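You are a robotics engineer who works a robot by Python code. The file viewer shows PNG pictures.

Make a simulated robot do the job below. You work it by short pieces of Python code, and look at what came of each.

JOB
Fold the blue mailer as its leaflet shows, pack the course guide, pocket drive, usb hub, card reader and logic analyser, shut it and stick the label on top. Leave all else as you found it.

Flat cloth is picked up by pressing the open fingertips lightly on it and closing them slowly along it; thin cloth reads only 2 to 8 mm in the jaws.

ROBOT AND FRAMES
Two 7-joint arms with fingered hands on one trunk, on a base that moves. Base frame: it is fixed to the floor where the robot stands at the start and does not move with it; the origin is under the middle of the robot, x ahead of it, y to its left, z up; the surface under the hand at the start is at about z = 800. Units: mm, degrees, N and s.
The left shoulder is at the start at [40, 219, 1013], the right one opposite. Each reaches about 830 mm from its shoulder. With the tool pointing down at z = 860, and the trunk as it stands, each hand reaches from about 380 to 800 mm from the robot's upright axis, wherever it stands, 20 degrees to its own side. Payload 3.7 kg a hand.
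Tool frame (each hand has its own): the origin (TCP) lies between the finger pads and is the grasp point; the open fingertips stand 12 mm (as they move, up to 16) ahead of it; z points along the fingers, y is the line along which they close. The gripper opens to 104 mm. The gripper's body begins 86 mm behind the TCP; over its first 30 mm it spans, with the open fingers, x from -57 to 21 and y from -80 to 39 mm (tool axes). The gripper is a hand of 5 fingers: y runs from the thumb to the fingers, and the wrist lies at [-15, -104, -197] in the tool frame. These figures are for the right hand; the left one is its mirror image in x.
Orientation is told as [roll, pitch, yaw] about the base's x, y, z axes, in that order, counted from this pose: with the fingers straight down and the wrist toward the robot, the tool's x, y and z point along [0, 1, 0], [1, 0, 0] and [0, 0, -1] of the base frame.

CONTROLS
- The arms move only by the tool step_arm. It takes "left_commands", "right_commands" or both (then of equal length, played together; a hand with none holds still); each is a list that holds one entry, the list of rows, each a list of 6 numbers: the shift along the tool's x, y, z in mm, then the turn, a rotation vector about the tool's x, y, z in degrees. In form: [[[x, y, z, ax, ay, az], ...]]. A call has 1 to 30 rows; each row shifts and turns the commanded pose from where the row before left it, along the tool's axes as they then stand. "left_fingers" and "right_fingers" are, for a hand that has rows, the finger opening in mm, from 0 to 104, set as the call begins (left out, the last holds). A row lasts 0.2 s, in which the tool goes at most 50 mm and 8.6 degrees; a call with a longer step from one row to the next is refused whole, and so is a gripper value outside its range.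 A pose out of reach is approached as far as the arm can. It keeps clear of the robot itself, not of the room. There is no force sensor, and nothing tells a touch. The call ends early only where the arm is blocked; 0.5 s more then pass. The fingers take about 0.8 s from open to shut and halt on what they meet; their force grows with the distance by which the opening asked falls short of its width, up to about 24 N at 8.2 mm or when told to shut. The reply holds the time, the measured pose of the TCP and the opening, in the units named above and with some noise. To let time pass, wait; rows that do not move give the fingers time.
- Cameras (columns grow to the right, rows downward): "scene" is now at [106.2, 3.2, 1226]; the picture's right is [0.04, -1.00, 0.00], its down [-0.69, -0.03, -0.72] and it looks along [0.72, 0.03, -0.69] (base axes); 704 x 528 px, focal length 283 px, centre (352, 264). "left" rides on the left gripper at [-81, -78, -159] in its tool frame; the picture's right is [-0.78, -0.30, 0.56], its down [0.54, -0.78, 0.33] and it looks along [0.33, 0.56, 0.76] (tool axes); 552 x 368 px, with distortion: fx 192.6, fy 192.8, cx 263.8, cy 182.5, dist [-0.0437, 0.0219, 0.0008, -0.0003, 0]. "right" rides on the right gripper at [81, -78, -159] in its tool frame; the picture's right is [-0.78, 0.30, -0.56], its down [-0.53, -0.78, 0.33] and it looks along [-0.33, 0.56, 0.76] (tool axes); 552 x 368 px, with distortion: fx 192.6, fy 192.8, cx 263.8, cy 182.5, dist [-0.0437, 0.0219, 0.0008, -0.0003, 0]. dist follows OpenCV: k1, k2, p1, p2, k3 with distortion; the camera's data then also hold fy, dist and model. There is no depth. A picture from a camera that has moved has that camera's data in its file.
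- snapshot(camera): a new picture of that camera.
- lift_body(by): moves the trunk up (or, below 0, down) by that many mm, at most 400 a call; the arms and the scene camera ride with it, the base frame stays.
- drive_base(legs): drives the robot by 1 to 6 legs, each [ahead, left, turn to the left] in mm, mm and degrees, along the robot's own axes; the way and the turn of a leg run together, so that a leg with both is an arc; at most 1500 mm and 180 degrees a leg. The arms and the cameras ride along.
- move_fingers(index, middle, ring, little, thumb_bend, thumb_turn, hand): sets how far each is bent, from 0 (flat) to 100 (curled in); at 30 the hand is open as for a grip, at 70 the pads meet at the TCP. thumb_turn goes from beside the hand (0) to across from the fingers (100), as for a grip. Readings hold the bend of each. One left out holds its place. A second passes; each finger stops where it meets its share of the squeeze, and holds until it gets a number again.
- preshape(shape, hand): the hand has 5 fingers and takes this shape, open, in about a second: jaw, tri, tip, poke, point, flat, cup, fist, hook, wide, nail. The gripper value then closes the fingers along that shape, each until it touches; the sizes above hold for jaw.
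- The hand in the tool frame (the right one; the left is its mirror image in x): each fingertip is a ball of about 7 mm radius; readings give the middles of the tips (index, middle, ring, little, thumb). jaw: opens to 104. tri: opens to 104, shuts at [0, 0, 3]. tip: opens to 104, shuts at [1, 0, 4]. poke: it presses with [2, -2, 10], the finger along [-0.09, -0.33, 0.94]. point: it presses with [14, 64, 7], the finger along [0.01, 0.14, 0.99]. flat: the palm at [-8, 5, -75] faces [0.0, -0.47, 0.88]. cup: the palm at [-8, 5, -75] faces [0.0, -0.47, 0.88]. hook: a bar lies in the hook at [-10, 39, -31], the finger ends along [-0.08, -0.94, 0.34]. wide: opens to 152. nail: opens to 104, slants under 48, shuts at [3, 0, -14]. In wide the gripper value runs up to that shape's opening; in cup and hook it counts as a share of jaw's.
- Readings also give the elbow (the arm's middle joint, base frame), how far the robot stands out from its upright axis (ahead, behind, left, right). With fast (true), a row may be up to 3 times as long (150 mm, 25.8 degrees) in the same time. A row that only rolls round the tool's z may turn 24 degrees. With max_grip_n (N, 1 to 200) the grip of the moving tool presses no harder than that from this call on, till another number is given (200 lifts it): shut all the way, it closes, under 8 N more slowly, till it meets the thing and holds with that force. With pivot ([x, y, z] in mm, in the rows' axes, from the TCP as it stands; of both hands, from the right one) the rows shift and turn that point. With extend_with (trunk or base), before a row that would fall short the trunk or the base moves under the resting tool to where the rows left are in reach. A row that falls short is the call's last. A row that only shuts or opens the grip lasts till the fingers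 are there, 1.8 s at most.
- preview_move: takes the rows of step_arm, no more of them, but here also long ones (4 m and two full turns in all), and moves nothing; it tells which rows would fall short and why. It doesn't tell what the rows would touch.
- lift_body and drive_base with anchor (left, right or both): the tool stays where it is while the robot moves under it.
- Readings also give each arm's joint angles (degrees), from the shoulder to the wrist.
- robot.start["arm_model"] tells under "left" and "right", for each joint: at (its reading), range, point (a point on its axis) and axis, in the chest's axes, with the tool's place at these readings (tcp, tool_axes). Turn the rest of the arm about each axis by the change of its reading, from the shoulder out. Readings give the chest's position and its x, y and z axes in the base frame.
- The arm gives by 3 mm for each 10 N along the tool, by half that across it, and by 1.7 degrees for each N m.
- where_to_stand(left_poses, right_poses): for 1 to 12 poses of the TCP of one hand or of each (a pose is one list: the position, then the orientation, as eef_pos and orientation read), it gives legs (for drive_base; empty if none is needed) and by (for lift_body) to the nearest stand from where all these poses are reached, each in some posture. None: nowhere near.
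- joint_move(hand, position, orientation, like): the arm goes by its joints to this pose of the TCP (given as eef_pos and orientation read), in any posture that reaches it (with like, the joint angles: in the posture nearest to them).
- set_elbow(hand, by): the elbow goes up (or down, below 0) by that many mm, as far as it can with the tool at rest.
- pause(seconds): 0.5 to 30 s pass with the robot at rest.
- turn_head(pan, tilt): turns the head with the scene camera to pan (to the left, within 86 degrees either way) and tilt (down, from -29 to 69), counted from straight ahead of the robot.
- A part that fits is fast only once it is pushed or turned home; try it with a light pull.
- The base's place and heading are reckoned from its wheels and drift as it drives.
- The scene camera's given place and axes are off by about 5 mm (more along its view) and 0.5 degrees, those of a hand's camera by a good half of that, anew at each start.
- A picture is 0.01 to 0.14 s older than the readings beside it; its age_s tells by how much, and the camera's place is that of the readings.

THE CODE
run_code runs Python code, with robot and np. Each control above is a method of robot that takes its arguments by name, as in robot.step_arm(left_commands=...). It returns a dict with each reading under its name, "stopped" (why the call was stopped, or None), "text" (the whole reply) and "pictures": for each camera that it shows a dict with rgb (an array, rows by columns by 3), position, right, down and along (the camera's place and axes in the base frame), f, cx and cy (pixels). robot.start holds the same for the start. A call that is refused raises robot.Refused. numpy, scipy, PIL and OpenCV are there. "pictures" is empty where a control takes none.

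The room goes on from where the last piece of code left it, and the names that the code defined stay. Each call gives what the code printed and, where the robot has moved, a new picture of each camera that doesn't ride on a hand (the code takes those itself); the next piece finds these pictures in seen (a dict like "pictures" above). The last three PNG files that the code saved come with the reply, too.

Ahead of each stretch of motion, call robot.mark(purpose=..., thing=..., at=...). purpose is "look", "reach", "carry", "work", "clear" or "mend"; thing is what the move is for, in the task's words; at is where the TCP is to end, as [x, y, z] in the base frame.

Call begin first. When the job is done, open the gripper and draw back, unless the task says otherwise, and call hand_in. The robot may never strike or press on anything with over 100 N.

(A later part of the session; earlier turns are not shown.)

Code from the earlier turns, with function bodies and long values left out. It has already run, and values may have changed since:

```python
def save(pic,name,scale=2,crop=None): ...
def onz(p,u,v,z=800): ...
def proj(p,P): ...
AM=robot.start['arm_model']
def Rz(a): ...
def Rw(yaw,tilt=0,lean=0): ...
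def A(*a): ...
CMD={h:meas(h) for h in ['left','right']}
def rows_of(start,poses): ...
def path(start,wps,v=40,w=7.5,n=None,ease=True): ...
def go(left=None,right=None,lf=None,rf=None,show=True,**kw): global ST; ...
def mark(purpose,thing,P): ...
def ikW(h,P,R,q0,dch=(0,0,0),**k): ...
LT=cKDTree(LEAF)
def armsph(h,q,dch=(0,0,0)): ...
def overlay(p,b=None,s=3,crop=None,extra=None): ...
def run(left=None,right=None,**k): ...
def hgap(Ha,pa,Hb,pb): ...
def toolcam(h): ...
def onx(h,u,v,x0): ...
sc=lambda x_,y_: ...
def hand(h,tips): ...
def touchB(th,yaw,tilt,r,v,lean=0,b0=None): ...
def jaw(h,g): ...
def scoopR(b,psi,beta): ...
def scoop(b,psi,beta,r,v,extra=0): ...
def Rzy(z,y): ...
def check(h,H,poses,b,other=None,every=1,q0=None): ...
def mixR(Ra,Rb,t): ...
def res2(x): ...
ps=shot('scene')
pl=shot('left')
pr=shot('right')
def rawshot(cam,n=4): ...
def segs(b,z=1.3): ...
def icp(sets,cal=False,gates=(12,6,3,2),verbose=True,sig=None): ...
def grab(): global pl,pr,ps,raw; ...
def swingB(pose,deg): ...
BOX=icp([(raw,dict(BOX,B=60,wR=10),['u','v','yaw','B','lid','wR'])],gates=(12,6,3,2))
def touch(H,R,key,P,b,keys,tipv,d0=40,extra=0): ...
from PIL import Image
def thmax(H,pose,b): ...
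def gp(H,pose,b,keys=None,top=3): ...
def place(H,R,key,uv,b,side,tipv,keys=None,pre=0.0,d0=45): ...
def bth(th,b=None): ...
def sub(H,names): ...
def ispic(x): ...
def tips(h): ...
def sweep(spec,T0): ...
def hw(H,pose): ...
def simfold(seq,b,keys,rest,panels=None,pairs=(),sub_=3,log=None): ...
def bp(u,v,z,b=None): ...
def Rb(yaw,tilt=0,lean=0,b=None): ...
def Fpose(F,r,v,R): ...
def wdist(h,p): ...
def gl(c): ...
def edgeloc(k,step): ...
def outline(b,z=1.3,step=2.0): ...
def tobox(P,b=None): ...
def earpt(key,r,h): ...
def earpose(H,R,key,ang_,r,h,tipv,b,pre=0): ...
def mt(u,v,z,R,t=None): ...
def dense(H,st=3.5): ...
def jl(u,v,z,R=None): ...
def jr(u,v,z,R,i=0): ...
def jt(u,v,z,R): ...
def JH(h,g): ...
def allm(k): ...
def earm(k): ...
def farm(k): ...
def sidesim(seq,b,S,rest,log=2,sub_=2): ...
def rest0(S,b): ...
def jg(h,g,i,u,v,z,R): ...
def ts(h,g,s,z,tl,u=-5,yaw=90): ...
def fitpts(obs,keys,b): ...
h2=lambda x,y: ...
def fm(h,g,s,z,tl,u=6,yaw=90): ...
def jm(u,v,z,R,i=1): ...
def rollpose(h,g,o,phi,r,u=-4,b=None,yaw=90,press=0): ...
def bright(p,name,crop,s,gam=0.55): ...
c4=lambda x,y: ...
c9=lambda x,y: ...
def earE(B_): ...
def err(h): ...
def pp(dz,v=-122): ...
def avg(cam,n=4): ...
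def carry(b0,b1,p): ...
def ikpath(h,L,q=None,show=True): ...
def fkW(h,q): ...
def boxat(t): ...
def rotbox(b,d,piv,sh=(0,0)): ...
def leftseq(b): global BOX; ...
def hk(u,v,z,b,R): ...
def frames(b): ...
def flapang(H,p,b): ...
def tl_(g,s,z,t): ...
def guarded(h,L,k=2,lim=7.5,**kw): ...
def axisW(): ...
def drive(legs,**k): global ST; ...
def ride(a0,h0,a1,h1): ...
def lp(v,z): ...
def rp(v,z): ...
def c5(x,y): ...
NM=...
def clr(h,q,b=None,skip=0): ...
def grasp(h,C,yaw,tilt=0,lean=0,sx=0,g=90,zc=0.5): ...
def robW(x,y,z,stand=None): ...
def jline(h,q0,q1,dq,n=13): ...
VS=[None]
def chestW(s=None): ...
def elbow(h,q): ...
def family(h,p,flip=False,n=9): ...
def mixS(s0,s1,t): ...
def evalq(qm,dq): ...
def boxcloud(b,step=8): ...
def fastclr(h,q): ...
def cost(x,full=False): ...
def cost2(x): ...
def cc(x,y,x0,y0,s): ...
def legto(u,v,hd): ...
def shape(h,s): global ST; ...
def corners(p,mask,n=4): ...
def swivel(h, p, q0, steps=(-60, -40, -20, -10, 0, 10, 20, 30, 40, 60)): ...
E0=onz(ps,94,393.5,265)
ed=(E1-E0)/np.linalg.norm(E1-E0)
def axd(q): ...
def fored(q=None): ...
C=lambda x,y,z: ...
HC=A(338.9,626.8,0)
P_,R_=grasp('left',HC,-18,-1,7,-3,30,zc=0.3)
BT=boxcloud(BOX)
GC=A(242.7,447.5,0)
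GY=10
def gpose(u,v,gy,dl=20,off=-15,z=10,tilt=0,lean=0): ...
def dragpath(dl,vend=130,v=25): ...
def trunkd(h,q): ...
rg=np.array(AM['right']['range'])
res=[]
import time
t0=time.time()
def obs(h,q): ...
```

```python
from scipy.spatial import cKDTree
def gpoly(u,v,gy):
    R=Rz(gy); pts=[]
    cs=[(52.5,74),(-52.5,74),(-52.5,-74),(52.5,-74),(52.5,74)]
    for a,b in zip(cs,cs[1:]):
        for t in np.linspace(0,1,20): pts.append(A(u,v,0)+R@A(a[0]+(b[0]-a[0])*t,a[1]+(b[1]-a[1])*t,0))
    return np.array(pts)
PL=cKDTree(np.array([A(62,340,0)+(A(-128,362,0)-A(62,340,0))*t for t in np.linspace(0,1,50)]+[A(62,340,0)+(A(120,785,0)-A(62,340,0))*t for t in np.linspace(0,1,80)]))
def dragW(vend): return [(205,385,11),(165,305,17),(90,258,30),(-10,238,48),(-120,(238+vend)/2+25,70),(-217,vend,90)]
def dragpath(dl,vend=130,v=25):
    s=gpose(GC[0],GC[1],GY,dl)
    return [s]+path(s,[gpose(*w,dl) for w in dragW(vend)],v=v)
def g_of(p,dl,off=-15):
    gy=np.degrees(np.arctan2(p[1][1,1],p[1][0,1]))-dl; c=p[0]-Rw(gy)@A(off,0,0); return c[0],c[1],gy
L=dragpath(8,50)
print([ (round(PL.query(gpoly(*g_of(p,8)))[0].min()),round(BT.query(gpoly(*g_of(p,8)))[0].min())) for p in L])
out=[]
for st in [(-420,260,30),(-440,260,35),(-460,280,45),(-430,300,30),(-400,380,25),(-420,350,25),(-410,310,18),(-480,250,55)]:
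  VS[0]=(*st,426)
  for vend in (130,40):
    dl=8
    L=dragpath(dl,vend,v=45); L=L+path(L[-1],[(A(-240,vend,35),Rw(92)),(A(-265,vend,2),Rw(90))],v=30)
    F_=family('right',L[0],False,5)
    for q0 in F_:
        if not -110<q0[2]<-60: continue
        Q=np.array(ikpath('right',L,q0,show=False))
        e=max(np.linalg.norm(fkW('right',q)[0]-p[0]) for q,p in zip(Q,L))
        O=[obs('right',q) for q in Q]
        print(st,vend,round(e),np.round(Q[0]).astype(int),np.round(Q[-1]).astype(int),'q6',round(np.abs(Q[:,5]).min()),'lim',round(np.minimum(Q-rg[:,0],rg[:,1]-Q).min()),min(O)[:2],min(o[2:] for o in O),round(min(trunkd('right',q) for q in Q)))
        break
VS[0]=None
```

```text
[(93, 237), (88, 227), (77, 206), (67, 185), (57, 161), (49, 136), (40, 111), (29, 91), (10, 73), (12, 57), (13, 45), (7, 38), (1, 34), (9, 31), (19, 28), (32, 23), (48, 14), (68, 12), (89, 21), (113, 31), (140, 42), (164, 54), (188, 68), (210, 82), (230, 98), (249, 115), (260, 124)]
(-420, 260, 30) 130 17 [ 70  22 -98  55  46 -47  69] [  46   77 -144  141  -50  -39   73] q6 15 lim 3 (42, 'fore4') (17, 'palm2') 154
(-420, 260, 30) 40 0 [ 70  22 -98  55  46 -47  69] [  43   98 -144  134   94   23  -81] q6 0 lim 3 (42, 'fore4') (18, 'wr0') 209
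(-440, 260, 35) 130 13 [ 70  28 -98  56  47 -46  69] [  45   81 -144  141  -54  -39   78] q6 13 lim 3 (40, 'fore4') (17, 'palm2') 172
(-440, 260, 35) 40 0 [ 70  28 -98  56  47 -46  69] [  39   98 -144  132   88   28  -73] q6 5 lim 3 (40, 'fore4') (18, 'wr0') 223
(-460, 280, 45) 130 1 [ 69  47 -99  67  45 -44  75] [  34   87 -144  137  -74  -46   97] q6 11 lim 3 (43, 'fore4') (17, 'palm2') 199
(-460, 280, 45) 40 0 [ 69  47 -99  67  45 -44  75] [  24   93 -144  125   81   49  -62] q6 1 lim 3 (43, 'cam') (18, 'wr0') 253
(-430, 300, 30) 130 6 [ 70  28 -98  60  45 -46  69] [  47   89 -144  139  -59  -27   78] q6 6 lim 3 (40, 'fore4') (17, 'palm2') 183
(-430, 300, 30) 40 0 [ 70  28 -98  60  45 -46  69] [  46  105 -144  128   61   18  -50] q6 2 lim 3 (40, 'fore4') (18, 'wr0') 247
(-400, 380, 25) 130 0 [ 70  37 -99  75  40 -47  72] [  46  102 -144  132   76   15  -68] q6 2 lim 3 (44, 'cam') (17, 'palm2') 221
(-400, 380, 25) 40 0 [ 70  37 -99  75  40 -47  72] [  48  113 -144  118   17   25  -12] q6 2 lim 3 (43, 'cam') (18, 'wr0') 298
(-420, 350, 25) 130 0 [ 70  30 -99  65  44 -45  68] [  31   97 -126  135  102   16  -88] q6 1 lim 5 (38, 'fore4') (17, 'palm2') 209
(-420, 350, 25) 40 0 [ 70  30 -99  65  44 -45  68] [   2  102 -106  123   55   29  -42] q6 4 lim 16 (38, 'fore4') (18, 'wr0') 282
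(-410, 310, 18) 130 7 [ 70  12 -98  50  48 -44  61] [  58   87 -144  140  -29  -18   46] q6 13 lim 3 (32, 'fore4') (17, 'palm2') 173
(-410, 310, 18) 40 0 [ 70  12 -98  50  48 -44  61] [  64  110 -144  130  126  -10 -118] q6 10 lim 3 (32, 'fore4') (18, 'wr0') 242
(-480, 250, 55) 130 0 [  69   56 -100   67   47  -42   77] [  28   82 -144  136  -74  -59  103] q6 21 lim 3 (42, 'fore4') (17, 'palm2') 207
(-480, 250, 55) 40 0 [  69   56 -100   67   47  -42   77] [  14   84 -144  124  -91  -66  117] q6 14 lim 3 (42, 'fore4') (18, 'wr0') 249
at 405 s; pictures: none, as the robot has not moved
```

```python
from scipy.optimize import minimize
H70=JH('right',70)
def hclr(p):
    S=H70[0]; X=S[:,:3]@p[1].T+p[0]; w=p[0]+p[1]@A(-15,-104,-197)
    X=np.vstack([X,w]); r_=np.r_[S[:,3],55]
    return (LT.query(X)[0]-r_).min(),(BT.query(X)[0]-r_).min()
for u in (230,200,170,140,110,80,50,20,-10,-40,-70,-100,-130):
    row=[]
    for gy in (0,10,20,35,50,70,90):
        best=(-99,0)
        for v in np.arange(130,420,6):
            G=gpoly(u,v,gy); p=gpose(u,v,gy,10,0)
            m=min(PL.query(G)[0].min(),BT.query(G)[0].min(),*hclr(p))
            if m>best[0] and v>215-max(0,-u)*0.6 and v<(255 if u<120 else 500): best=(m,v)
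        row.append('%d@%d'%best)
    print(u,row)
Rl=Rw(-35,30,0)
L=path(CMD['left'],[(A(320,600,130),Rw(-20,8,5)),(A(230,480,290),Rw(-28,24,0)),(A(110,340,325),Rw(-35,35,0)),(A(-20,250,325),Rw(-42,35,0))],v=45)
Q=ikpath('left',L); print([clr('left',q) for q in Q])
```

```text
230 ['70@346', '61@358', '57@370', '60@388', '68@400', '75@400', '79@388']
200 ['53@316', '47@334', '44@346', '44@370', '40@382', '47@382', '53@364']
170 ['49@298', '39@298', '30@310', '19@334', '14@352', '19@370', '25@346']
140 ['26@256', '21@256', '20@268', '15@280', '1@316', '2@406', '2@418']
110 ['25@238', '28@244', '26@250', '21@250', '11@250', '-9@232', '-44@232']
80 ['29@232', '29@238', '25@238', '20@238', '17@232', '19@244', '-15@220']
50 ['30@232', '26@232', '20@232', '16@232', '18@232', '34@238', '14@220']
20 ['32@232', '26@232', '21@232', '17@232', '21@238', '37@238', '43@232']
-10 ['33@232', '29@232', '25@232', '19@238', '25@238', '38@238', '49@238']
-40 ['34@232', '33@232', '30@226', '27@232', '27@238', '39@238', '52@238']
-70 ['36@238', '36@226', '38@226', '38@226', '34@232', '42@244', '55@238']
-100 ['44@232', '42@226', '44@220', '47@220', '49@220', '49@238', '57@232']
-130 ['61@220', '55@220', '53@214', '58@208', '65@214', '64@232', '63@232']
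   [336. 620.  55.] [  73.  100. -116.   71.  114.  -13.  -16.] 0.1 dq 7
   [328. 610.  99.] [  69.  107. -106.   80.  104.  -14.   -8.] 0.3 dq 10
   [318. 597. 138.] [  67.  113. -100.   88.   99.  -13.   -4.] 0.1 dq 8
   [304. 579. 177.] [ 66. 119. -95.  95.  97. -14.  -1.] 0.1 dq 8
   [287. 555. 216.] [ 65. 124. -90. 103.  94. -14.   4.] 0.0 dq 8
   [267. 529. 250.] [ 64. 129. -86. 111.  89. -14.  10.] 0.1 dq 8
   [246. 501. 277.] [ 64. 132. -83. 118.  81. -13.  20.] 0.3 dq 10
   [224. 472. 294.] [ 70. 135. -83. 125.  70. -16.  31.] 0.1 dq 12
   [198. 439. 306.] [ 78. 136. -84. 133.  60. -22.  38.] 0.1 dq 9
   [170. 404. 316.] [ 85. 136. -86. 141.  52. -28.  45.] 0.6 dq 8
   [140. 369. 323.] [ 70. 136. -79. 141.  48. -15.  56.] 28.1 dq 15
   [108. 338. 325.] [ 61. 136. -75. 141.  24.  -6.  82.] 54.6 dq 26
   [ 75. 311. 325.] [ 54. 135. -69. 141.   3.  -1. 107.] 77.8 dq 25
   [ 38. 285. 325.] [ 47. 134. -61. 141.  -9.   3. 123.] 101.4 dq 16
   [ -0. 261. 325.] [ 32. 137. -42. 141. -13.   6. 140.] 124.6 dq 19
   [-20. 250. 325.] [ 22. 144. -26. 141. -29.   7. 169.] 135.2 dq 29
[(37, 'leaflet', 'fore3'), (48, 'leaflet', 'fore4'), (57, 'leaflet', 'fore4'), (72, 'leaflet', 'fore5'), (87, 'leaflet', 'fore5'), (101, 'leaflet', 'fore6'), (109, 'leaflet', 'fore6'), (107, 'leaflet', 'wr0'), (103, 'leaflet', 'wr0'), (87, 'leaflet', 'thumb'), (81, 'leaflet', 'thumb'), (73, 'leaflet', 'thumb'), (62, 'leaflet', 'thumb'), (53, 'leaflet', 'thumb'), (65, 'leaflet', 'thumb'), (91, 'leaflet', 'thumb')]
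at 405 s; pictures: none, as the robot has not moved
```

```python
HL=JH('left',30)
for tl in (-1,-6,-10):
  for vb in (60,66,72,78):
    p=(bp(-2,vb,13),Rb(-90,tl,7)); print(tl,vb,gp(HL,p,BOX,top=2), gp(JH('left',46),p,BOX,top=1))
Rp=Rb(-90,-5,7); Pp=bp(-2,66,14)
L=path(CMD['left'],[(A(305,560,125),Rw(-22,-4,8)),(A(220,400,175),Rw(-40,-4,7)),(A(115,240,170),Rw(-65,-4,7)),(Pp+A(2,14,118),Rp),(Pp+A(0,0,70),Rp)],v=45)
Q=ikpath('left',L); print([clr('left',q) for q in Q]); print([fored(q) for q in Q])
q,e=ikW('left',Pp,Rp,Q[-1]); print(np.round(q),e,clr('left',q,skip=10),fored(q),obs('left',q))
```

```text
-1 60 [(0.1, 'base', 'index3', (-8, 38, 10)), (10.2, 'iL', 'thumb2', (-6, 255, -21))] [(0.0, 'base', 'index3', (-8, 30, 10))]
-1 66 [(0.1, 'base', 'index3', (-8, 44, 10)), (4.2, 'iL', 'thumb2', (-6, 255, -15))] [(-1.6, 'iL', 'thumb2', (-6, 254, -9))]
-1 72 [(-1.8, 'iL', 'thumb2', (-6, 255, -9)), (0.1, 'base', 'index3', (-8, 50, 10))] [(-7.6, 'iL', 'thumb2', (-6, 254, -3))]
-1 78 [(-7.8, 'iL', 'thumb2', (-6, 255, -3)), (-4.6, 'eFL', 'thumb2', (-109, 201, 8))] [(-11.7, 'iL', 'thumb2', (-8, 243, 1))]
-6 60 [(-1.7, 'base', 'index3', (-7, 38, 8)), (12.0, 'iL', 'thumb2', (-6, 252, -23))] [(-2.6, 'base', 'index3', (-7, 30, 7))]
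-6 66 [(-1.7, 'base', 'index3', (-7, 44, 8)), (6.0, 'iL', 'thumb2', (-6, 252, -17))] [(-2.6, 'base', 'index3', (-7, 36, 7))]
-6 72 [(-1.7, 'base', 'index3', (-7, 50, 8)), (0.0, 'iL', 'thumb2', (-6, 252, -11))] [(-5.6, 'iL', 'thumb2', (-7, 250, -5))]
-6 78 [(-6.0, 'iL', 'thumb2', (-6, 252, -5)), (-2.9, 'eFL', 'thumb2', (-113, 200, 10))] [(-11.6, 'iL', 'thumb2', (-7, 250, 1))]
-10 60 [(-3.2, 'base', 'index3', (-7, 39, 7)), (13.7, 'iL', 'thumb2', (-7, 250, -24))] [(-4.6, 'base', 'index3', (-7, 31, 5))]
-10 66 [(-3.2, 'base', 'index3', (-7, 45, 7)), (7.7, 'iL', 'thumb2', (-7, 250, -18))] [(-4.6, 'base', 'index3', (-7, 37, 5))]
-10 72 [(-3.2, 'base', 'index3', (-7, 51, 7)), (1.7, 'iL', 'thumb2', (-7, 250, -12))] [(-4.6, 'base', 'index3', (-7, 43, 5))]
-10 78 [(-4.3, 'iL', 'thumb2', (-7, 250, -6)), (-3.2, 'base', 'index3', (-7, 57, 7))] [(-9.8, 'iL', 'thumb2', (-7, 247, -1))]
   [334. 615.  52.] [  70.   99. -112.   71.  108.  -15.   -8.] 0.1 dq 13
   [323. 594.  88.] [  65.  104. -101.   80.   91.  -23.    5.] 0.0 dq 16
   [311. 571. 117.] [ 65. 107. -94.  87.  83. -29.  12.] 0.1 dq 8
   [297. 544. 134.] [ 65. 109. -91.  94.  79. -34.  15.] 0.0 dq 6
   [280. 512. 149.] [ 65. 110. -88. 100.  77. -37.  17.] 0.0 dq 6
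   [262. 477. 162.] [ 66. 110. -85. 106.  74. -40.  20.] 0.0 dq 6
   [243. 440. 171.] [ 66. 109. -83. 112.  71. -43.  23.] 0.0 dq 6
   [223. 405. 175.] [ 66. 107. -81. 117.  69. -46.  26.] 0.0 dq 5
   [202. 371. 175.] [ 67. 105. -81. 121.  66. -48.  28.] 0.0 dq 4
   [178. 339. 174.] [ 67. 102. -80. 125.  64. -50.  29.] 0.0 dq 4
   [154. 306. 173.] [ 67.  97. -79. 128.  62. -52.  31.] 0.0 dq 4
   [132. 272. 172.] [ 67.  92. -79. 130.  60. -54.  32.] 0.0 dq 5
   [114. 238. 170.] [ 67.  86. -78. 131.  59. -57.  32.] 0.0 dq 6
   [ 99. 198. 166.] [ 68.  78. -78. 129.  58. -60.  31.] 0.0 dq 8
   [ 84. 154. 159.] [ 69.  69. -78. 125.  57. -62.  30.] 0.0 dq 9
   [ 73. 113. 149.] [ 69.  61. -79. 120.  57. -62.  26.] 0.0 dq 8
   [ 66.  85. 136.] [ 69.  56. -80. 115.  58. -60.  21.] 0.0 dq 5
   [ 63.  70. 107.] [ 66.  52. -82. 111.  55. -57.  20.] 0.0 dq 4
   [63. 66. 84.] [ 64.  51. -83. 109.  53. -54.  21.] 0.0 dq 3
[(40.1, 'table', 'index'), (58, 'leaflet', 'fore3'), (73, 'leaflet', 'fore3'), (80, 'leaflet', 'fore4'), (85, 'leaflet', 'fore4'), (90, 'leaflet', 'fore4'), (90, 'leaflet', 'cam'), (76, 'leaflet', 'cam'), (61, 'leaflet', 'cam'), (48, 'leaflet', 'cam'), (50, 'leaflet', 'cam'), (23.4, 'wL', 'i2'), (3.1, 'wL', 'index'), (-9.9, 'wL', 'l2'), (3.2, 'lid', 'little'), (20.5, 'lid', 'little'), (33.0, 'lid', 'little'), (22.9, 'oL', 'thumb'), (-0.4, 'oL', 'thumb')]
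[94, 110, 124, 133, 139, 144, 147, 147, 144, 139, 133, 127, 123, 121, 119, 116, 113, 101, 92]
[ 57.  48. -86. 101.  46. -47.  22.] 0.08858686531887078 (1, 'leaflet', 'fore2') 73 (1, 'fore2', -7, 'thumb')
at 405 s; pictures: none, as the robot has not moved
```

```python
Rp=Rb(-90,-1,7); Pp=bp(-2,60,14)
L=path(CMD['left'],[(A(300,560,125),Rw(-22,-4,8)),(A(195,400,180),Rw(-40,-4,7)),(A(78,245,178),Rw(-62,-4,7)),(A(52,120,160),Rb(-84,-2,7)),(Pp+A(-2,0,110),Rp,35),(Pp+A(0,-1,40),Rp,30)],v=47)
Q=ikpath('left',L,show=False)
for p,q in zip(L,Q):
    hb=p[0]+np.array([[x,0,8] for x in (-48,48)])@p[1].T
    print(np.round(p[0]),np.round(q),clr('left',q),fored(q),np.round(BT.query(hb)[0]-15))
q,e=ikW('left',Pp,Rp,Q[-1]); print(np.round(q),e,fored(q),obs('left',q),elbow('left',q))
c,r_=armsph('left',q); d,j=LT.query(c[16:23]); print(np.round(c[16:23]),np.round(d),np.round(LT.data[j]))
print(E0,ed)
```

```text
[333. 614.  54.] [  69.   99. -111.   72.  106.  -16.   -7.] (41.7, 'table', 'index') 94 [419. 509.]
[319. 591.  93.] [  65.  105. -100.   82.   89.  -23.    7.] (60, 'leaflet', 'fore3') 112 [385. 477.]
[303. 565. 122.] [ 64. 108. -93.  90.  81. -30.  15.] (74, 'leaflet', 'fore4') 126 [350. 444.]
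[284. 534. 140.] [ 64. 110. -90.  98.  77. -34.  17.] (80, 'leaflet', 'fore4') 134 [314. 408.]
[261. 499. 157.] [ 65. 112. -86. 106.  74. -38.  20.] (86, 'leaflet', 'fore4') 140 [273. 366.]
[237. 461. 170.] [ 65. 112. -84. 113.  71. -42.  23.] (84, 'leaflet', 'cam') 144 [230. 321.]
[211. 423. 178.] [ 66. 111. -82. 120.  68. -45.  27.] (69, 'leaflet', 'cam') 145 [188. 276.]
[186. 387. 180.] [ 66. 109. -81. 125.  65. -48.  31.] (55, 'leaflet', 'cam') 141 [152. 232.]
[156. 353. 180.] [ 66. 106. -80. 131.  61. -50.  35.] (44, 'leaflet', 'cam') 132 [122. 190.]
[125. 318. 179.] [ 66. 102. -79. 136.  58. -54.  38.] (46, 'leaflet', 'wr0') 125 [105. 148.]
[ 97. 283. 179.] [ 66.  95. -78. 139.  55. -58.  41.] (35, 'leaflet', 'palm2') 120 [100. 109.]
[ 78. 245. 178.] [ 67.  87. -77. 139.  54. -63.  42.] (15.2, 'wL', 'ring') 120 [102.  72.]
[ 65. 202. 175.] [ 67.  78. -77. 136.  54. -64.  40.] (15.2, 'wL', 'little') 118 [89. 35.]
[ 56. 156. 168.] [ 68.  70. -78. 132.  53. -64.  36.] (32.5, 'lid', 'little') 113 [65. 31.]
[ 52. 117. 159.] [ 68.  63. -78. 126.  54. -61.  30.] (42.9, 'lid', 'little') 110 [53. 35.]
[ 56.  80. 145.] [ 68.  57. -79. 118.  54. -59.  26.] (42.0, 'lid', 'little') 108 [49. 31.]
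[ 61.  60. 125.] [ 67.  53. -81. 113.  54. -55.  22.] (35.6, 'iL', 'thumb') 104 [36. 26.]
[ 62.  60. 101.] [ 64.  52. -82. 111.  52. -52.  22.] (11.5, 'iL', 'thumb') 93 [25. 24.]
[63. 59. 71.] [ 61.  51. -83. 108.  48. -49.  22.] (-9.8, 'iL', 'thumb') 82 [22. 22.]
[63. 59. 54.] [ 59.  51. -83. 106.  47. -47.  22.] (-9.8, 'iL', 'thumb') 77 [21. 22.]
[ 55.  49. -85. 102.  43. -42.  23.] 0.013817312790024005 70 (-1, 'fore2', -6, 'thumb') [ 88.91 438.57 299.51]
[[ 89. 439. 300.]
 [ 82. 392. 285.]
 [ 76. 346. 271.]
 [ 69. 300. 256.]
 [ 63. 253. 242.]
 [ 56. 207. 228.]
 [ 50. 161. 213.]] [ 65.  58.  54.  68. 106. 150. 195.] [[ 33. 438. 266.]
 [ 28. 393. 266.]
 [ 23. 348. 266.]
 [ 23. 348. 266.]
 [ 23. 348. 266.]
 [ 16. 349. 255.]
 [ 10. 350. 244.]]
[ 15.34 341.42 265.  ] [0.17 0.98 0.  ]
at 405 s; pictures: none, as the robot has not moved
```

```python
S=swivel('left',(Pp,Rp),q)
for k in sorted(S):
    if k%3==0: print(k,np.round(S[k]),np.round(elbow('left',S[k])),fored(S[k]),obs('left',S[k])[:2])
print()
S2=swivel('left',L[-4],Q[-4])
for k in sorted(S2):
    if k%3==0 and k>=0:
        Q2=ikpath('left',L[-3:]+[(Pp,Rp)],S2[k],show=False)
        print(k,np.round(S2[k]),np.round(elbow('left',S2[k])),np.round(elbow('left',Q2[-1])),fored(Q2[-1]),obs('left',Q2[-1])[:2])
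```

```text
-30 [ 12.  11.  -9. 102.  26. -77. -31.] [-103.  395.  124.] 130 (-28, 'fore1')
-27 [ 13.  17. -15. 102.  29. -74. -25.] [-77. 413. 134.] 117 (-43, 'fore1')
-24 [ 16.  23. -22. 102.  32. -70. -19.] [-50. 428. 147.] 105 (-51, 'fore1')
-21 [ 18.  29. -28. 102.  35. -67. -13.] [-25. 440. 163.] 92 (-49, 'fore0')
-18 [ 22.  34. -36. 102.  37. -63.  -7.] [ -1. 448. 181.] 81 (-43, 'fore0')
-15 [ 27.  38. -43. 102.  39. -59.  -2.] [ 20. 452. 201.] 72 (-40, 'fore0')
-12 [ 32.  42. -51. 102.  41. -55.   3.] [ 39. 454. 221.] 60 (-32, 'fore0')
-9 [ 37.  45. -59. 102.  42. -52.   8.] [ 55. 453. 242.] 51 (-26, 'fore0')
-6 [ 43.  47. -68. 102.  42. -49.  13.] [ 68. 450. 261.] 53 (-22, 'fore0')
-3 [ 49.  48. -76. 102.  43. -45.  18.] [ 79. 445. 281.] 63 (-9, 'fore1')
0 [ 55.  49. -85. 102.  43. -42.  23.] [ 89. 439. 300.] 70 (-1, 'fore2')
3 [ 62.  49. -93. 102.  42. -39.  28.] [ 97. 431. 318.] 77 (6, 'fore2')
6 [  68.   48. -101.  102.   41.  -36.   33.] [103. 422. 336.] 84 (16, 'fore2')
9 [  74.   47. -109.  102.   39.  -33.   39.] [108. 412. 354.] 91 (25, 'fore2')
12 [  79.   46. -117.  102.   37.  -31.   46.] [111. 400. 372.] 99 (36, 'fore2')
15 [  84.   44. -124.  102.   34.  -28.   53.] [112. 388. 389.] 107 (46, 'fore3')
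18 [  88.   41. -130.  102.   30.  -26.   60.] [112. 374. 405.] 115 (53, 'fore3')
21 [  92.   39. -136.  102.   26.  -24.   69.] [111. 361. 419.] 122 (61, 'fore3')
24 [  95.   36. -141.  102.   21.  -23.   77.] [108. 348. 431.] 129 (68, 'fore3')
27 [  97.   34. -144.  102.   16.  -22.   84.] [106. 339. 440.] 133 (73, 'fore3')
30 [  97.   34. -144.  102.   16.  -22.   84.] [106. 339. 440.] 133 (73, 'fore3')

0 [ 67.  53. -81. 113.  54. -55.  22.] [104. 448. 347.] [ 89. 439. 300.] 70 (-1, 'fore2')
3 [ 73.  54. -89. 113.  55. -51.  25.] [109. 444. 367.] [ 96. 431. 317.] 76 (6, 'fore2')
6 [ 80.  53. -98. 113.  56. -47.  28.] [113. 440. 388.] [102. 423. 335.] 83 (15, 'fore2')
9 [  87.   53. -106.  113.   56.  -44.   32.] [115. 433. 409.] [107. 414. 351.] 90 (23, 'fore2')
12 [  94.   51. -115.  113.   56.  -40.   35.] [116. 426. 430.] [110. 404. 366.] 97 (32, 'fore2')
15 [ 100.   49. -123.  113.   55.  -36.   40.] [115. 416. 452.] [112. 394. 380.] 103 (41, 'fore2')
18 [ 105.   46. -130.  113.   53.  -32.   45.] [112. 405. 474.] [112. 385. 392.] 109 (47, 'fore3')
21 [ 110.   43. -137.  113.   51.  -28.   51.] [107. 392. 495.] [112. 376. 403.] 114 (53, 'fore3')
24 [ 114.   39. -143.  113.   47.  -24.   59.] [101. 378. 514.] [112. 367. 413.] 119 (58, 'fore3')
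27 [ 115.   39. -144.  113.   46.  -24.   60.] [100. 376. 517.] [111. 365. 415.] 120 (59, 'fore3')
30 [ 115.   39. -144.  113.   46.  -24.   60.] [100. 376. 517.] [111. 365. 415.] 120 (59, 'fore3')
at 405 s; pictures: none, as the robot has not moved
```

```python
L=path(CMD['left'],[(A(300,560,125),Rw(-22,-4,8)),(A(195,400,185),Rw(-40,-4,7)),(A(70,250,195),Rw(-58,-4,7)),(A(42,125,170),Rb(-82,-2,7)),(Pp+A(-4,0,112),Rp,35)],v=47)
Q=ikpath('left',L,show=False)
print([clr('left',q)[0] for q in Q], max(q[3] for q in Q))
if min(clr('left',q)[0] for q in Q)>18 and max(q[3] for q in Q)<141:
    mark('carry','usb hub',Pp)
    run(left=L)
    grab(); save(pl,'l.png',2)
    Image.fromarray(overlay(ps,BOX,3,(170,160,400,400))).save('s.png')
```

```text
[41.6, 60, 74, 81, 87, 85, 71, 60, 54, 46, 34, 23.2, 21.5, 38.7, 50.3, 44, 40, 36.9] 141.0
at 405 s; pictures: none, as the robot has not moved
```

```python
L=path(CMD['left'],[(A(300,560,125),Rw(-22,-4,8)),(A(195,400,180),Rw(-40,-4,7)),(A(70,248,176),Rw(-61,-4,7)),(A(42,125,162),Rb(-82,-2,7)),(Pp+A(-4,0,112),Rp,35)],v=47)
Q=ikpath('left',L,show=False)
print([clr('left',q)[0] for q in Q], max(q[3] for q in Q))
if min(clr('left',q)[0] for q in Q)>18 and max(q[3] for q in Q)<141:
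    mark('carry','usb hub',Pp)
    run(left=L)
    grab(); save(pl,'l.png',2)
    Image.fromarray(overlay(ps,BOX,3,(170,160,400,400))).save('s.png')
```

```text
[41.4, 60, 74, 80, 86, 86, 71, 56, 44, 46, 29, 28.5, 17.8, 36.5, 49.4, 46, 43, 36.9] 141.0
at 405 s; pictures: none, as the robot has not moved
```

```python
L=path(CMD['left'],[(A(300,560,125),Rw(-26,-4,8)),(A(190,400,185),Rw(-54,-4,7)),(A(66,250,188),Rw(-80,-4,7)),(A(48,125,162),Rb(-90,-2,7)),(Pp+A(-4,0,112),Rp,35)],v=47)
Q=ikpath('left',L,show=False)
print([clr('left',q) for q in Q][6:], max(q[3] for q in Q), np.round(np.array(Q)[:,5]))
if min(clr('left',q)[0] for q in Q)>18 and max(q[3] for q in Q)<140.5:
    mark('carry','usb hub',Pp)
    run(left=L)
    grab(); save(pl,'l.png',2)
    Image.fromarray(overlay(ps,BOX,3,(170,160,400,400))).save('s.png')
```

```text
[(65, 'leaflet', 'cam'), (55, 'leaflet', 'cam'), (48, 'leaflet', 'cam'), (51, 'leaflet', 'cam'), (32, 'leaflet', 'thenar'), (27.4, 'wL', 'little'), (32.1, 'wL', 'little'), (44.0, 'wL', 'little'), (51.4, 'lid', 'little'), (47, 'leaflet', 'fore3'), (42, 'leaflet', 'fore3'), (36.9, 'iL', 'thumb')] 138.33298381519302 [-16. -23. -30. -33. -36. -39. -41. -42. -44. -46. -49. -53. -56. -58. -59. -58. -57. -55.]
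left P [ 60.1  63.4 122.2] err [ 1.   3.3 -3.8] rot err [ 0.1 -0.1  0.3] gap 14.2 wide elbow [102. 454. 340.] q [65.1, 54.0, -79.1, 113.8, 53.8, -55.3, 21.5]
    tips(tool) [[-5.7, 14.1, 3.8], [11.0, 14.3, 4.5], [27.0, 14.4, 0.5], [42.1, 17.8, -11.4], [-0.2, -15.0, 2.3]]
    index [ 55.6  49.2 117.5] middle [ 72.2  49.7 118.8] thumb [ 59.6  78.5 120.2]
right P [-203. -206.  145.] err [-0.2 -0.1 -0.5] rot err [0.  0.1 0. ] gap 55.5 jaw elbow [-536. -202.  388.] q [79.7, 49.7, -89.7, 79.7, -57.0, 69.4, 102.1]
    tips(tool) [[6.3, 35.2, 3.7], [-11.3, 35.0, 3.8], [-26.8, 36.2, 0.2], [-42.0, 37.3, -12.4], [0.1, -35.7, 3.1]]
    index [-186.3 -174.3  142.4] middle [-172.5 -185.2  142.3] thumb [-224.9 -234.   140.8]
t 410.1 stopped None chest [-386.3  291.2  425.9]
at 410 s; pictures: scene, l.png, s.png
```

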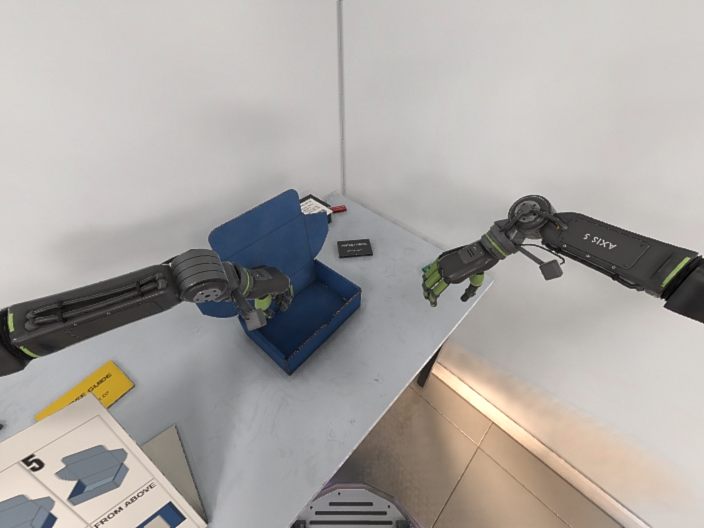

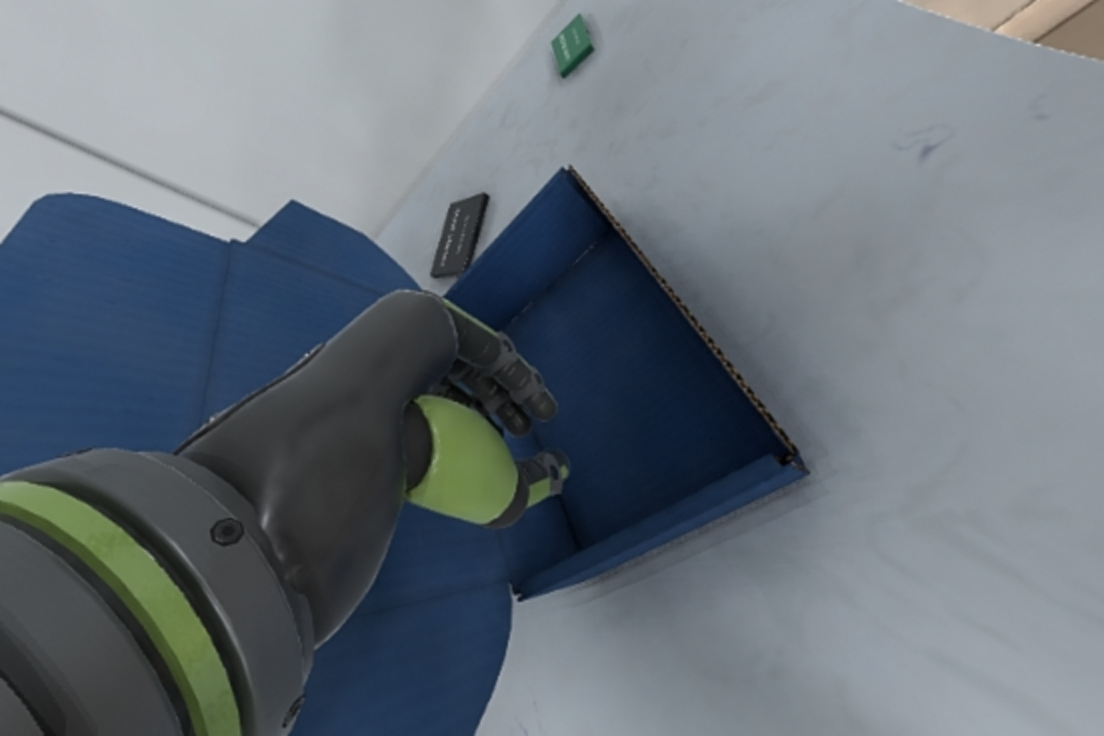

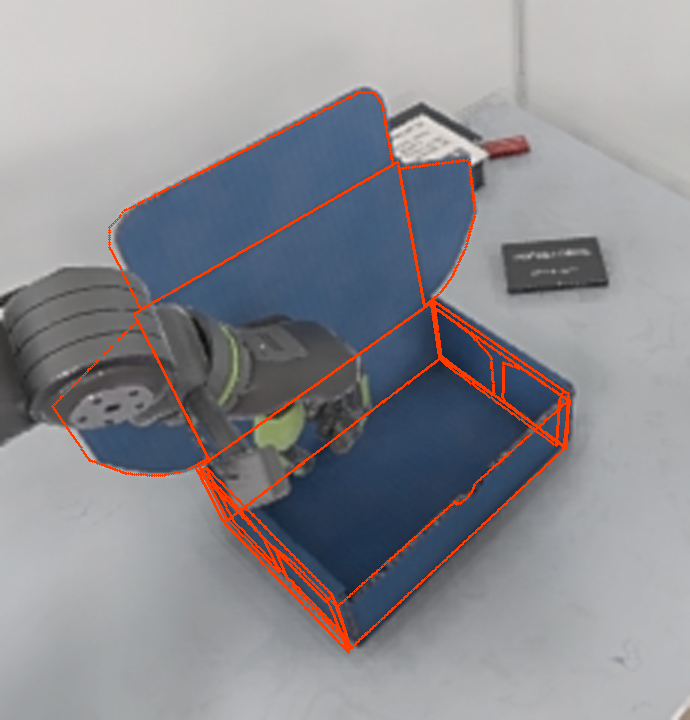

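```python
bright(ps,'s.png',(0,230,352,528),3,0.9); save(pr,'r.png',2)
print(ps['position'])
for P in [(338,627,0),(300,560,0),(250,480,0),(400,600,0)]: print(P,proj(ps,P).round(), proj(pr,P).round())
```

```text
[-312.03  209.56  634.65]
(338, 627, 0) [[-32. 434.]] [[292.  21.]]
(300, 560, 0) [[ 15. 422.]] [[291.  28.]]
(250, 480, 0) [[ 68. 410.]] [[288.  37.]]
(400, 600, 0) [[-16. 400.]] [[303.  32.]]
at 410 s; pictures: s.png, r.png
```

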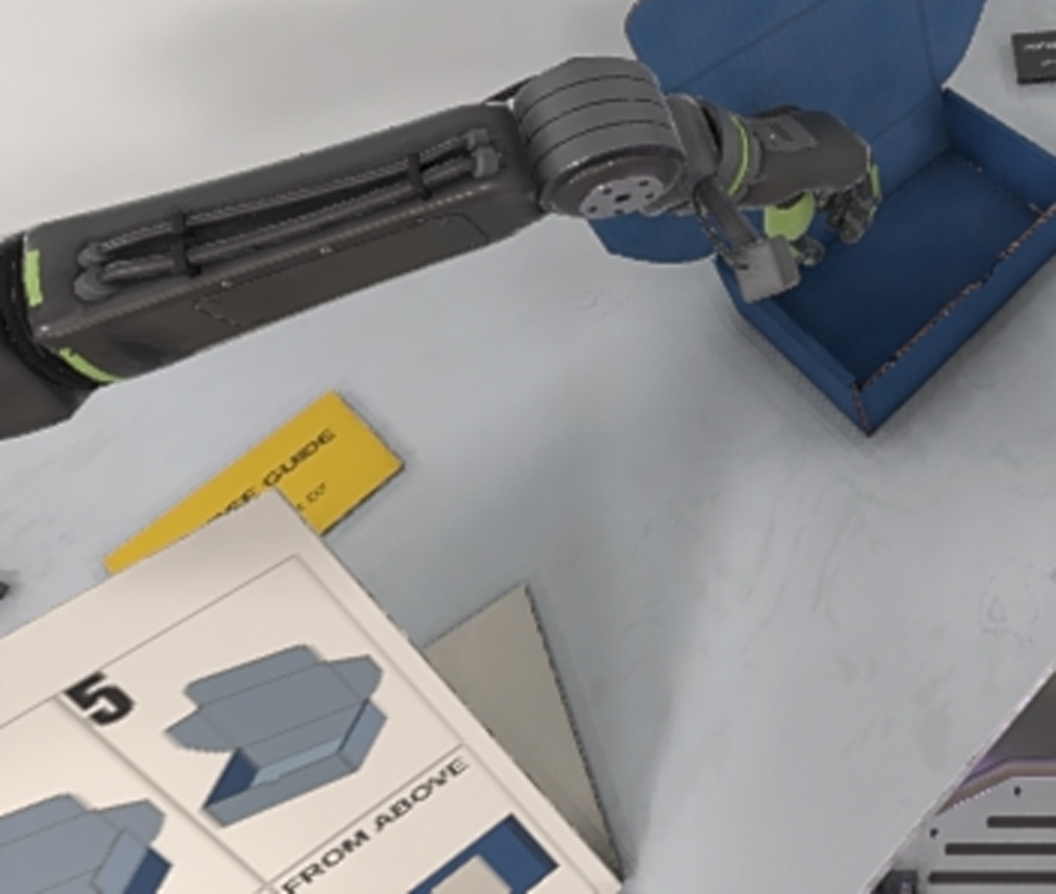

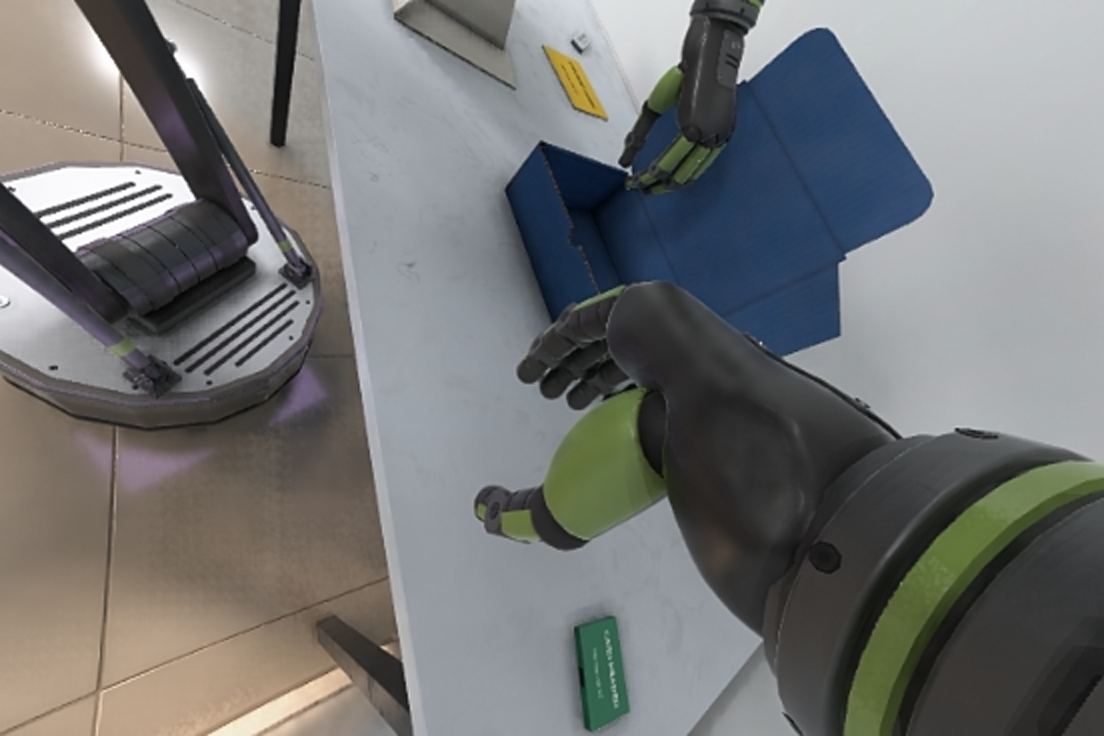

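```python
def rect(c,yaw,a,b,z):
    R=Rz(yaw); cs=[(a/2,b/2),(-a/2,b/2),(-a/2,-b/2),(a/2,-b/2),(a/2,b/2)]
    return np.array([A(c[0],c[1],z)+R@A(p[0]+(q[0]-p[0])*t,p[1]+(q[1]-p[1])*t,0) for p,q in zip(cs,cs[1:]) for t in np.linspace(0,1,12)])
ex=np.vstack([rect(HC,-24,28,95,8),rect(GC,GY,105,148,1)])
Image.fromarray(np.hstack([overlay(pr,BOX,10,(265,5,315,65),ex),overlay(pr,BOX,10,(265,5,315,65))])).save('r.png')
Image.fromarray(overlay(ps,BOX,8,(0,350,140,450),ex)).save('s.png')
```

```text
at 410 s; pictures: r.png, s.png
```

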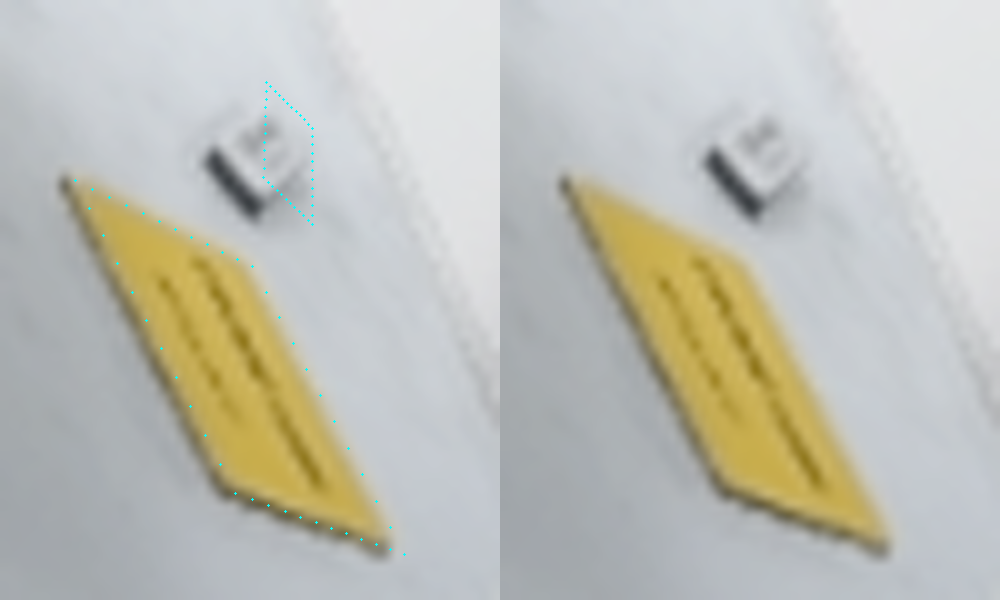

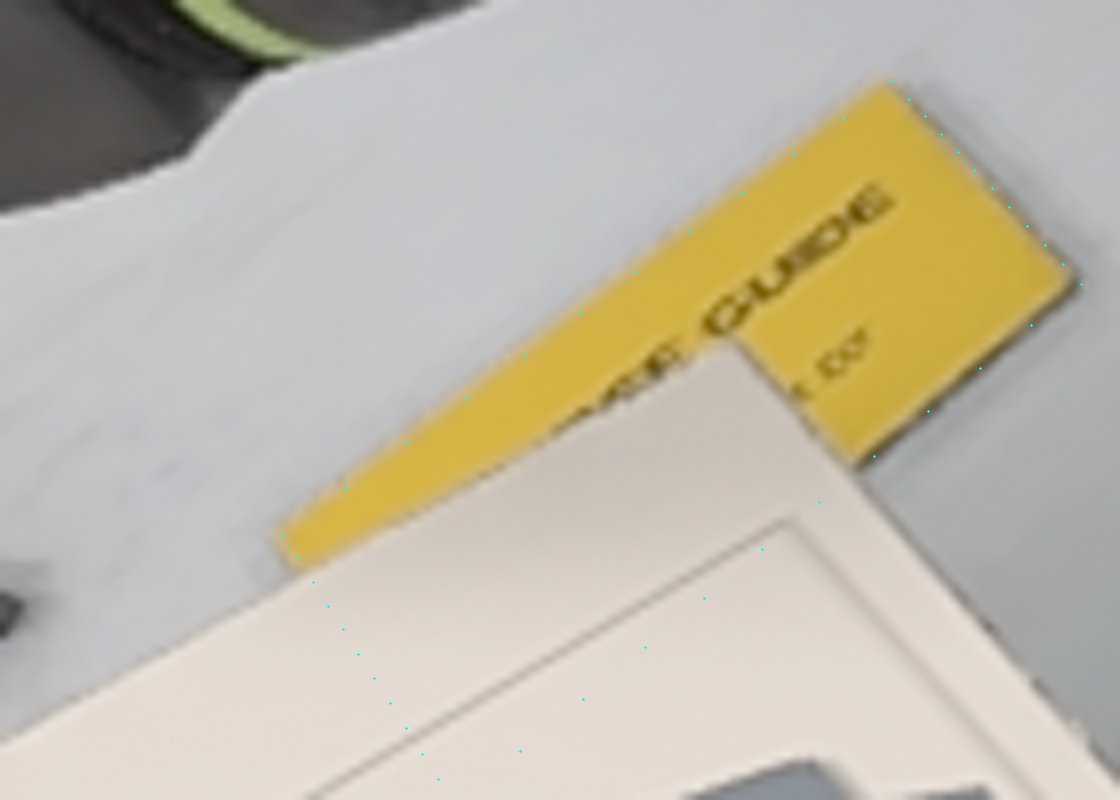

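```python
C=lambda x,y,z:onz(pr,*cc(x+9,y+3,265,5,10),z)
pts=[C(217,147,8),C(265,198,8),C(255,112,8),C(303,165,8)]
print(np.round(pts,1)); d=(pts[2]+pts[3]-pts[0]-pts[1])/2; print(d,np.degrees(np.arctan2(d[1],d[0]))-90, np.mean(pts,0))
print(onz(ps,2.5,426,3))
```

```text
[[284.8 591.    8. ]
 [307.3 575.5   8. ]
 [330.4 644.4   8. ]
 [353.9 627.    8. ]]
[46.14 52.45  0.  ] -41.337234692813055 [319.08 609.47   8.  ]
[304.45 576.58   3.  ]
at 410 s; pictures: none, as the robot has not moved
```

```python
HC=A(326,618,0); HY=-38
P_,R_=grasp('left',HC,HY,1,0,-3,40,zc=0)
print(P_)
for q0 in ([40,88,-105,52,20,35,80],[0,88,-65,52,0,35,90],[70,88,-130,52,30,35,60],[20,88,-70,52,150,-35,-60],[-20,70,-30,52,150,-35,-60]):
    q,e=ikW('left',P_,R_,A(*q0) if False else np.array(q0,float)); print(np.round(q),round(e,1),fored(q),obs('left',q)[:2],np.round(elbow('left',q)))
for tm in (10,16,22):
  for ym in (-30,-15):
    L=path(CMD['left'],[(A(48,125,162),Rb(-90,-2,7)),(A(66,250,188),Rw(-76,0,5)),(A(185,400,185),Rw(-45,tm*.5,0)),(A(275,540,125),Rw(ym,tm,-4)),(P_+A(-6,-8,45),Rw(HY,4,-1)),(P_,R_,15)],v=45)
    Q=np.array(ikpath('left',L,show=False))
    print(tm,ym,np.round(Q[-1]),round(np.linalg.norm(fkW('left',Q[-1])[0]-P_),1),'dq',round(np.abs(np.diff(Q,axis=0)).max()),min(fored(q) for q in Q),min(obs('left',q)[0] for q in Q),np.round(Q[8:,5]),np.round(Q[8:,4]))
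```

```text
[324.35 615.48   9.09]
[  40.   87. -105.   48.   21.   36.   81.] 0.0 82 (28, 'fore2') [ 39. 621. 396.]
[  1.  87. -62.  48.  14.  36.  84.] 0.1 77 (24, 'fore2') [ 33. 627. 392.]
[  66.   86. -135.   48.   28.   37.   78.] 0.0 86 (32, 'fore2') [ 44. 616. 400.]
[-37.  79.  -2.  48. 161. -36. -80.] 0.0 51 (-1, 'fore2') [  9. 646. 367.]
[-38.  79.  -1.  48. 159. -36. -79.] 0.3 50 (-2, 'fore2') [  7. 647. 365.]
10 -30 [  98.   98. -144.   61.  161.  -25.  -74.] 19.3 dq 22 52 4 [-29. -26. -21. -18. -17. -18. -23. -32. -37. -32. -28. -26. -25.] [ 73.  78.  86.  98. 109. 117. 124. 132. 139. 161. 161. 161. 161.]
10 -15 [ -0.  87. -60.  48.  14.  35.  84.] 0.1 dq 51 77 24 [-27. -24. -20. -16. -14. -14.  13.  25.  34.  36.  36.  36.  35.] [76. 78. 77. 73. 66. 60. 66. 51. 36. 28. 22. 16. 14.]
16 -30 [ 160.  122. -144.   48.   93.  -55.  -60.] 0.0 dq 24 8 -51 [-25. -21. -15. -10. -13. -15. -23. -32. -39. -49. -53. -55. -55.] [ 70.  74.  83. 100. 112. 119. 123. 128. 133. 109. 100.  94.  93.]
16 -15 [ 14.  87. -76.  48.  17.  36.  83.] 0.1 dq 42 52 4 [-22. -18. -15. -13. -14. -12.  11.  23.  32.  35.  36.  36.  36.] [73. 73. 68. 60. 52. 51. 61. 46. 32. 24. 21. 18. 17.]
22 -30 [ 13.  87. -75.  48.  17.  36.  83.] 0.0 dq 20 66 20 [-19. -12.   3.  15.  23.  28.  31.  34.  35.  36.  36.  36.] [68. 72. 80. 78. 78. 71. 53. 34. 25. 21. 18. 17.]
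22 -15 [ 26.  87. -89.  48.  19.  36.  82.] 0.1 dq 32 25 -25 [-19. -15. -13. -12. -13. -15.  -3.  14.  24.  32.  35.  35.  36.  36.] [68. 68. 61. 54. 47. 40. 50. 52. 41. 27. 21. 20. 19. 19.]
at 410 s; pictures: none, as the robot has not moved
```

```python
P_,R_=grasp('left',HC,HY,1.5,0,-4,40,zc=0)
qG,_=ikW('left',P_,R_,np.array([35,88,-100,52,20,35,80.]))
qH,_=ikW('left',P_+A(-4,-6,45),R_,qG); print(np.round(qG),np.round(qH))
L1=path(CMD['left'],[(A(48,125,162),Rb(-90,-2,7)),(A(66,250,188),Rw(-76,0,5)),(A(175,385,190),Rw(-48,4,2))],v=47,ease=False)
L1=[(0.5*(CMD['left'][0]+L1[0][0]),mixR(CMD['left'][1],L1[0][1],.5))]+L1
Q1=ikpath('left',L1,show=False); print(np.round(Q1[-1]))
best=[]
for dq in ([0]*7,[0,8,0,0,0,0,0],[0,12,0,0,0,0,0],[0,8,0,0,15,0,-15],[0,12,0,5,20,0,-20]):
    QJ=jline('left',Q1[-1],qH,dq,12)
    L2=[fkW('left',q) for q in QJ[1:]]
    Q2=np.array(ikpath('left',L2+[(P_,R_)],Q1[-1],show=False))
    rr=np.array(rows_of(L1[-1],L2))
    print(dq,np.round(Q2[-1]),'dq',round(np.abs(np.diff(Q2,axis=0)).max()),min(fored(q) for q in Q2),min(obs('left',q)[0] for q in Q2),np.round(np.linalg.norm(rr[:,:3],axis=1).max()),np.round(np.linalg.norm(rr[:,3:],axis=1).max(),1),[int(p[0][2]) for p in L2],np.round(Q2[:,5]))
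```

```text
[  35.   87. -100.   48.   22.   36.   80.] [ 40.  96. -96.  59.   9.  32.  88.]
[ 62. 116. -82. 126.  75. -29.  18.]
[0, 0, 0, 0, 0, 0, 0] [ -3.  87. -57.  48.  15.  35.  83.] dq 23 76 23 43.0 6.1 [181, 173, 164, 153, 142, 129, 115, 100, 84, 68, 53] [-25. -20. -16. -10.  -3.   8.  14.  20.  25.  29.  34.  35.]
[0, 8, 0, 0, 0, 0, 0] [ -7.  87. -53.  48.  14.  35.  83.] dq 23 75 22 56.0 8.3 [188, 188, 187, 185, 180, 171, 158, 139, 114, 86, 53] [-25. -21. -17. -12.  -4.  10.  17.  22.  27.  31.  34.  35.]
[0, 12, 0, 0, 0, 0, 0] [ -8.  87. -52.  48.  14.  35.  83.] dq 23 75 22 64.0 9.5 [192, 196, 200, 202, 201, 194, 180, 159, 130, 95, 53] [-25. -22. -18. -12.  -4.  11.  18.  24.  28.  31.  34.  35.]
[0, 8, 0, 0, 15, 0, -15] [ -3.  87. -57.  48.  15.  35.  83.] dq 21 76 23 49.0 8.9 [186, 184, 183, 182, 180, 174, 164, 147, 122, 91, 53] [-25. -20. -16. -11.  -5.   9.  16.  22.  26.  30.  34.  35.]
[0, 12, 0, 5, 20, 0, -20] [ -3.  87. -57.  48.  15.  35.  83.] dq 21 76 23 48.0 9.4 [189, 189, 190, 191, 190, 186, 176, 159, 133, 97, 53] [-25. -20. -16. -12.  -6.   9.  16.  22.  27.  31.  34.  35.]
at 410 s; pictures: none, as the robot has not moved
```

```python
QJ=jline('left',Q1[-1],qH,[0]*7,12); L2=[fkW('left',q) for q in QJ[1:]]
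L2=L2[:-1]+[((L2[-2][0]+2*L2[-1][0])/3,mixR(L2[-2][1],L2[-1][1],.67)),L2[-1]]
mark('mend','usb hub',P_)
shape('left','tri')
run(left=L1+L2,lf=60,max_grip_n=200)
grab(); save(pl,'l.png',2); print(fored())
bright(pl,'l2.png',(235,165,345,260),9,0.9)
```

```text
left P [319.9 609.7  53.1] err [ 0.3  0.8 -0.7] rot err [-0.   0.   0.3] gap 59.4 tri elbow [ 31. 630. 447.] q [-0.6, 96.6, -64.2, 59.0, 24.1, 33.1, 80.1]
    tips(tool) [[-8.9, 37.4, 4.0], [9.2, 37.4, 3.5], [25.4, -7.0, -54.5], [35.8, -8.4, -61.7], [0.4, -37.3, 2.8]]
    index [344.1 579.7  50.1] middle [355.1 594.1  50.6] thumb [290.6 632.7  49.3]
right P [-201.8 -205.9  143.9] err [ 1.  -0.1 -1.6] rot err [0.  0.1 0. ] gap 55.5 jaw elbow [-536. -204.  386.] q [79.3, 49.5, -89.7, 79.1, -56.9, 69.4, 101.6]
    tips(tool) [[6.3, 35.2, 3.7], [-11.3, 35.0, 3.8], [-26.8, 36.2, 0.2], [-42.0, 37.3, -12.4], [0.1, -35.7, 3.1]]
    index [-185.1 -174.2  141.3] middle [-171.3 -185.1  141.2] thumb [-223.7 -234.   139.7]
t 416.4 stopped None chest [-387.2  292.5  428.2]
109
at 416 s; pictures: scene, l.png, l2.png
```

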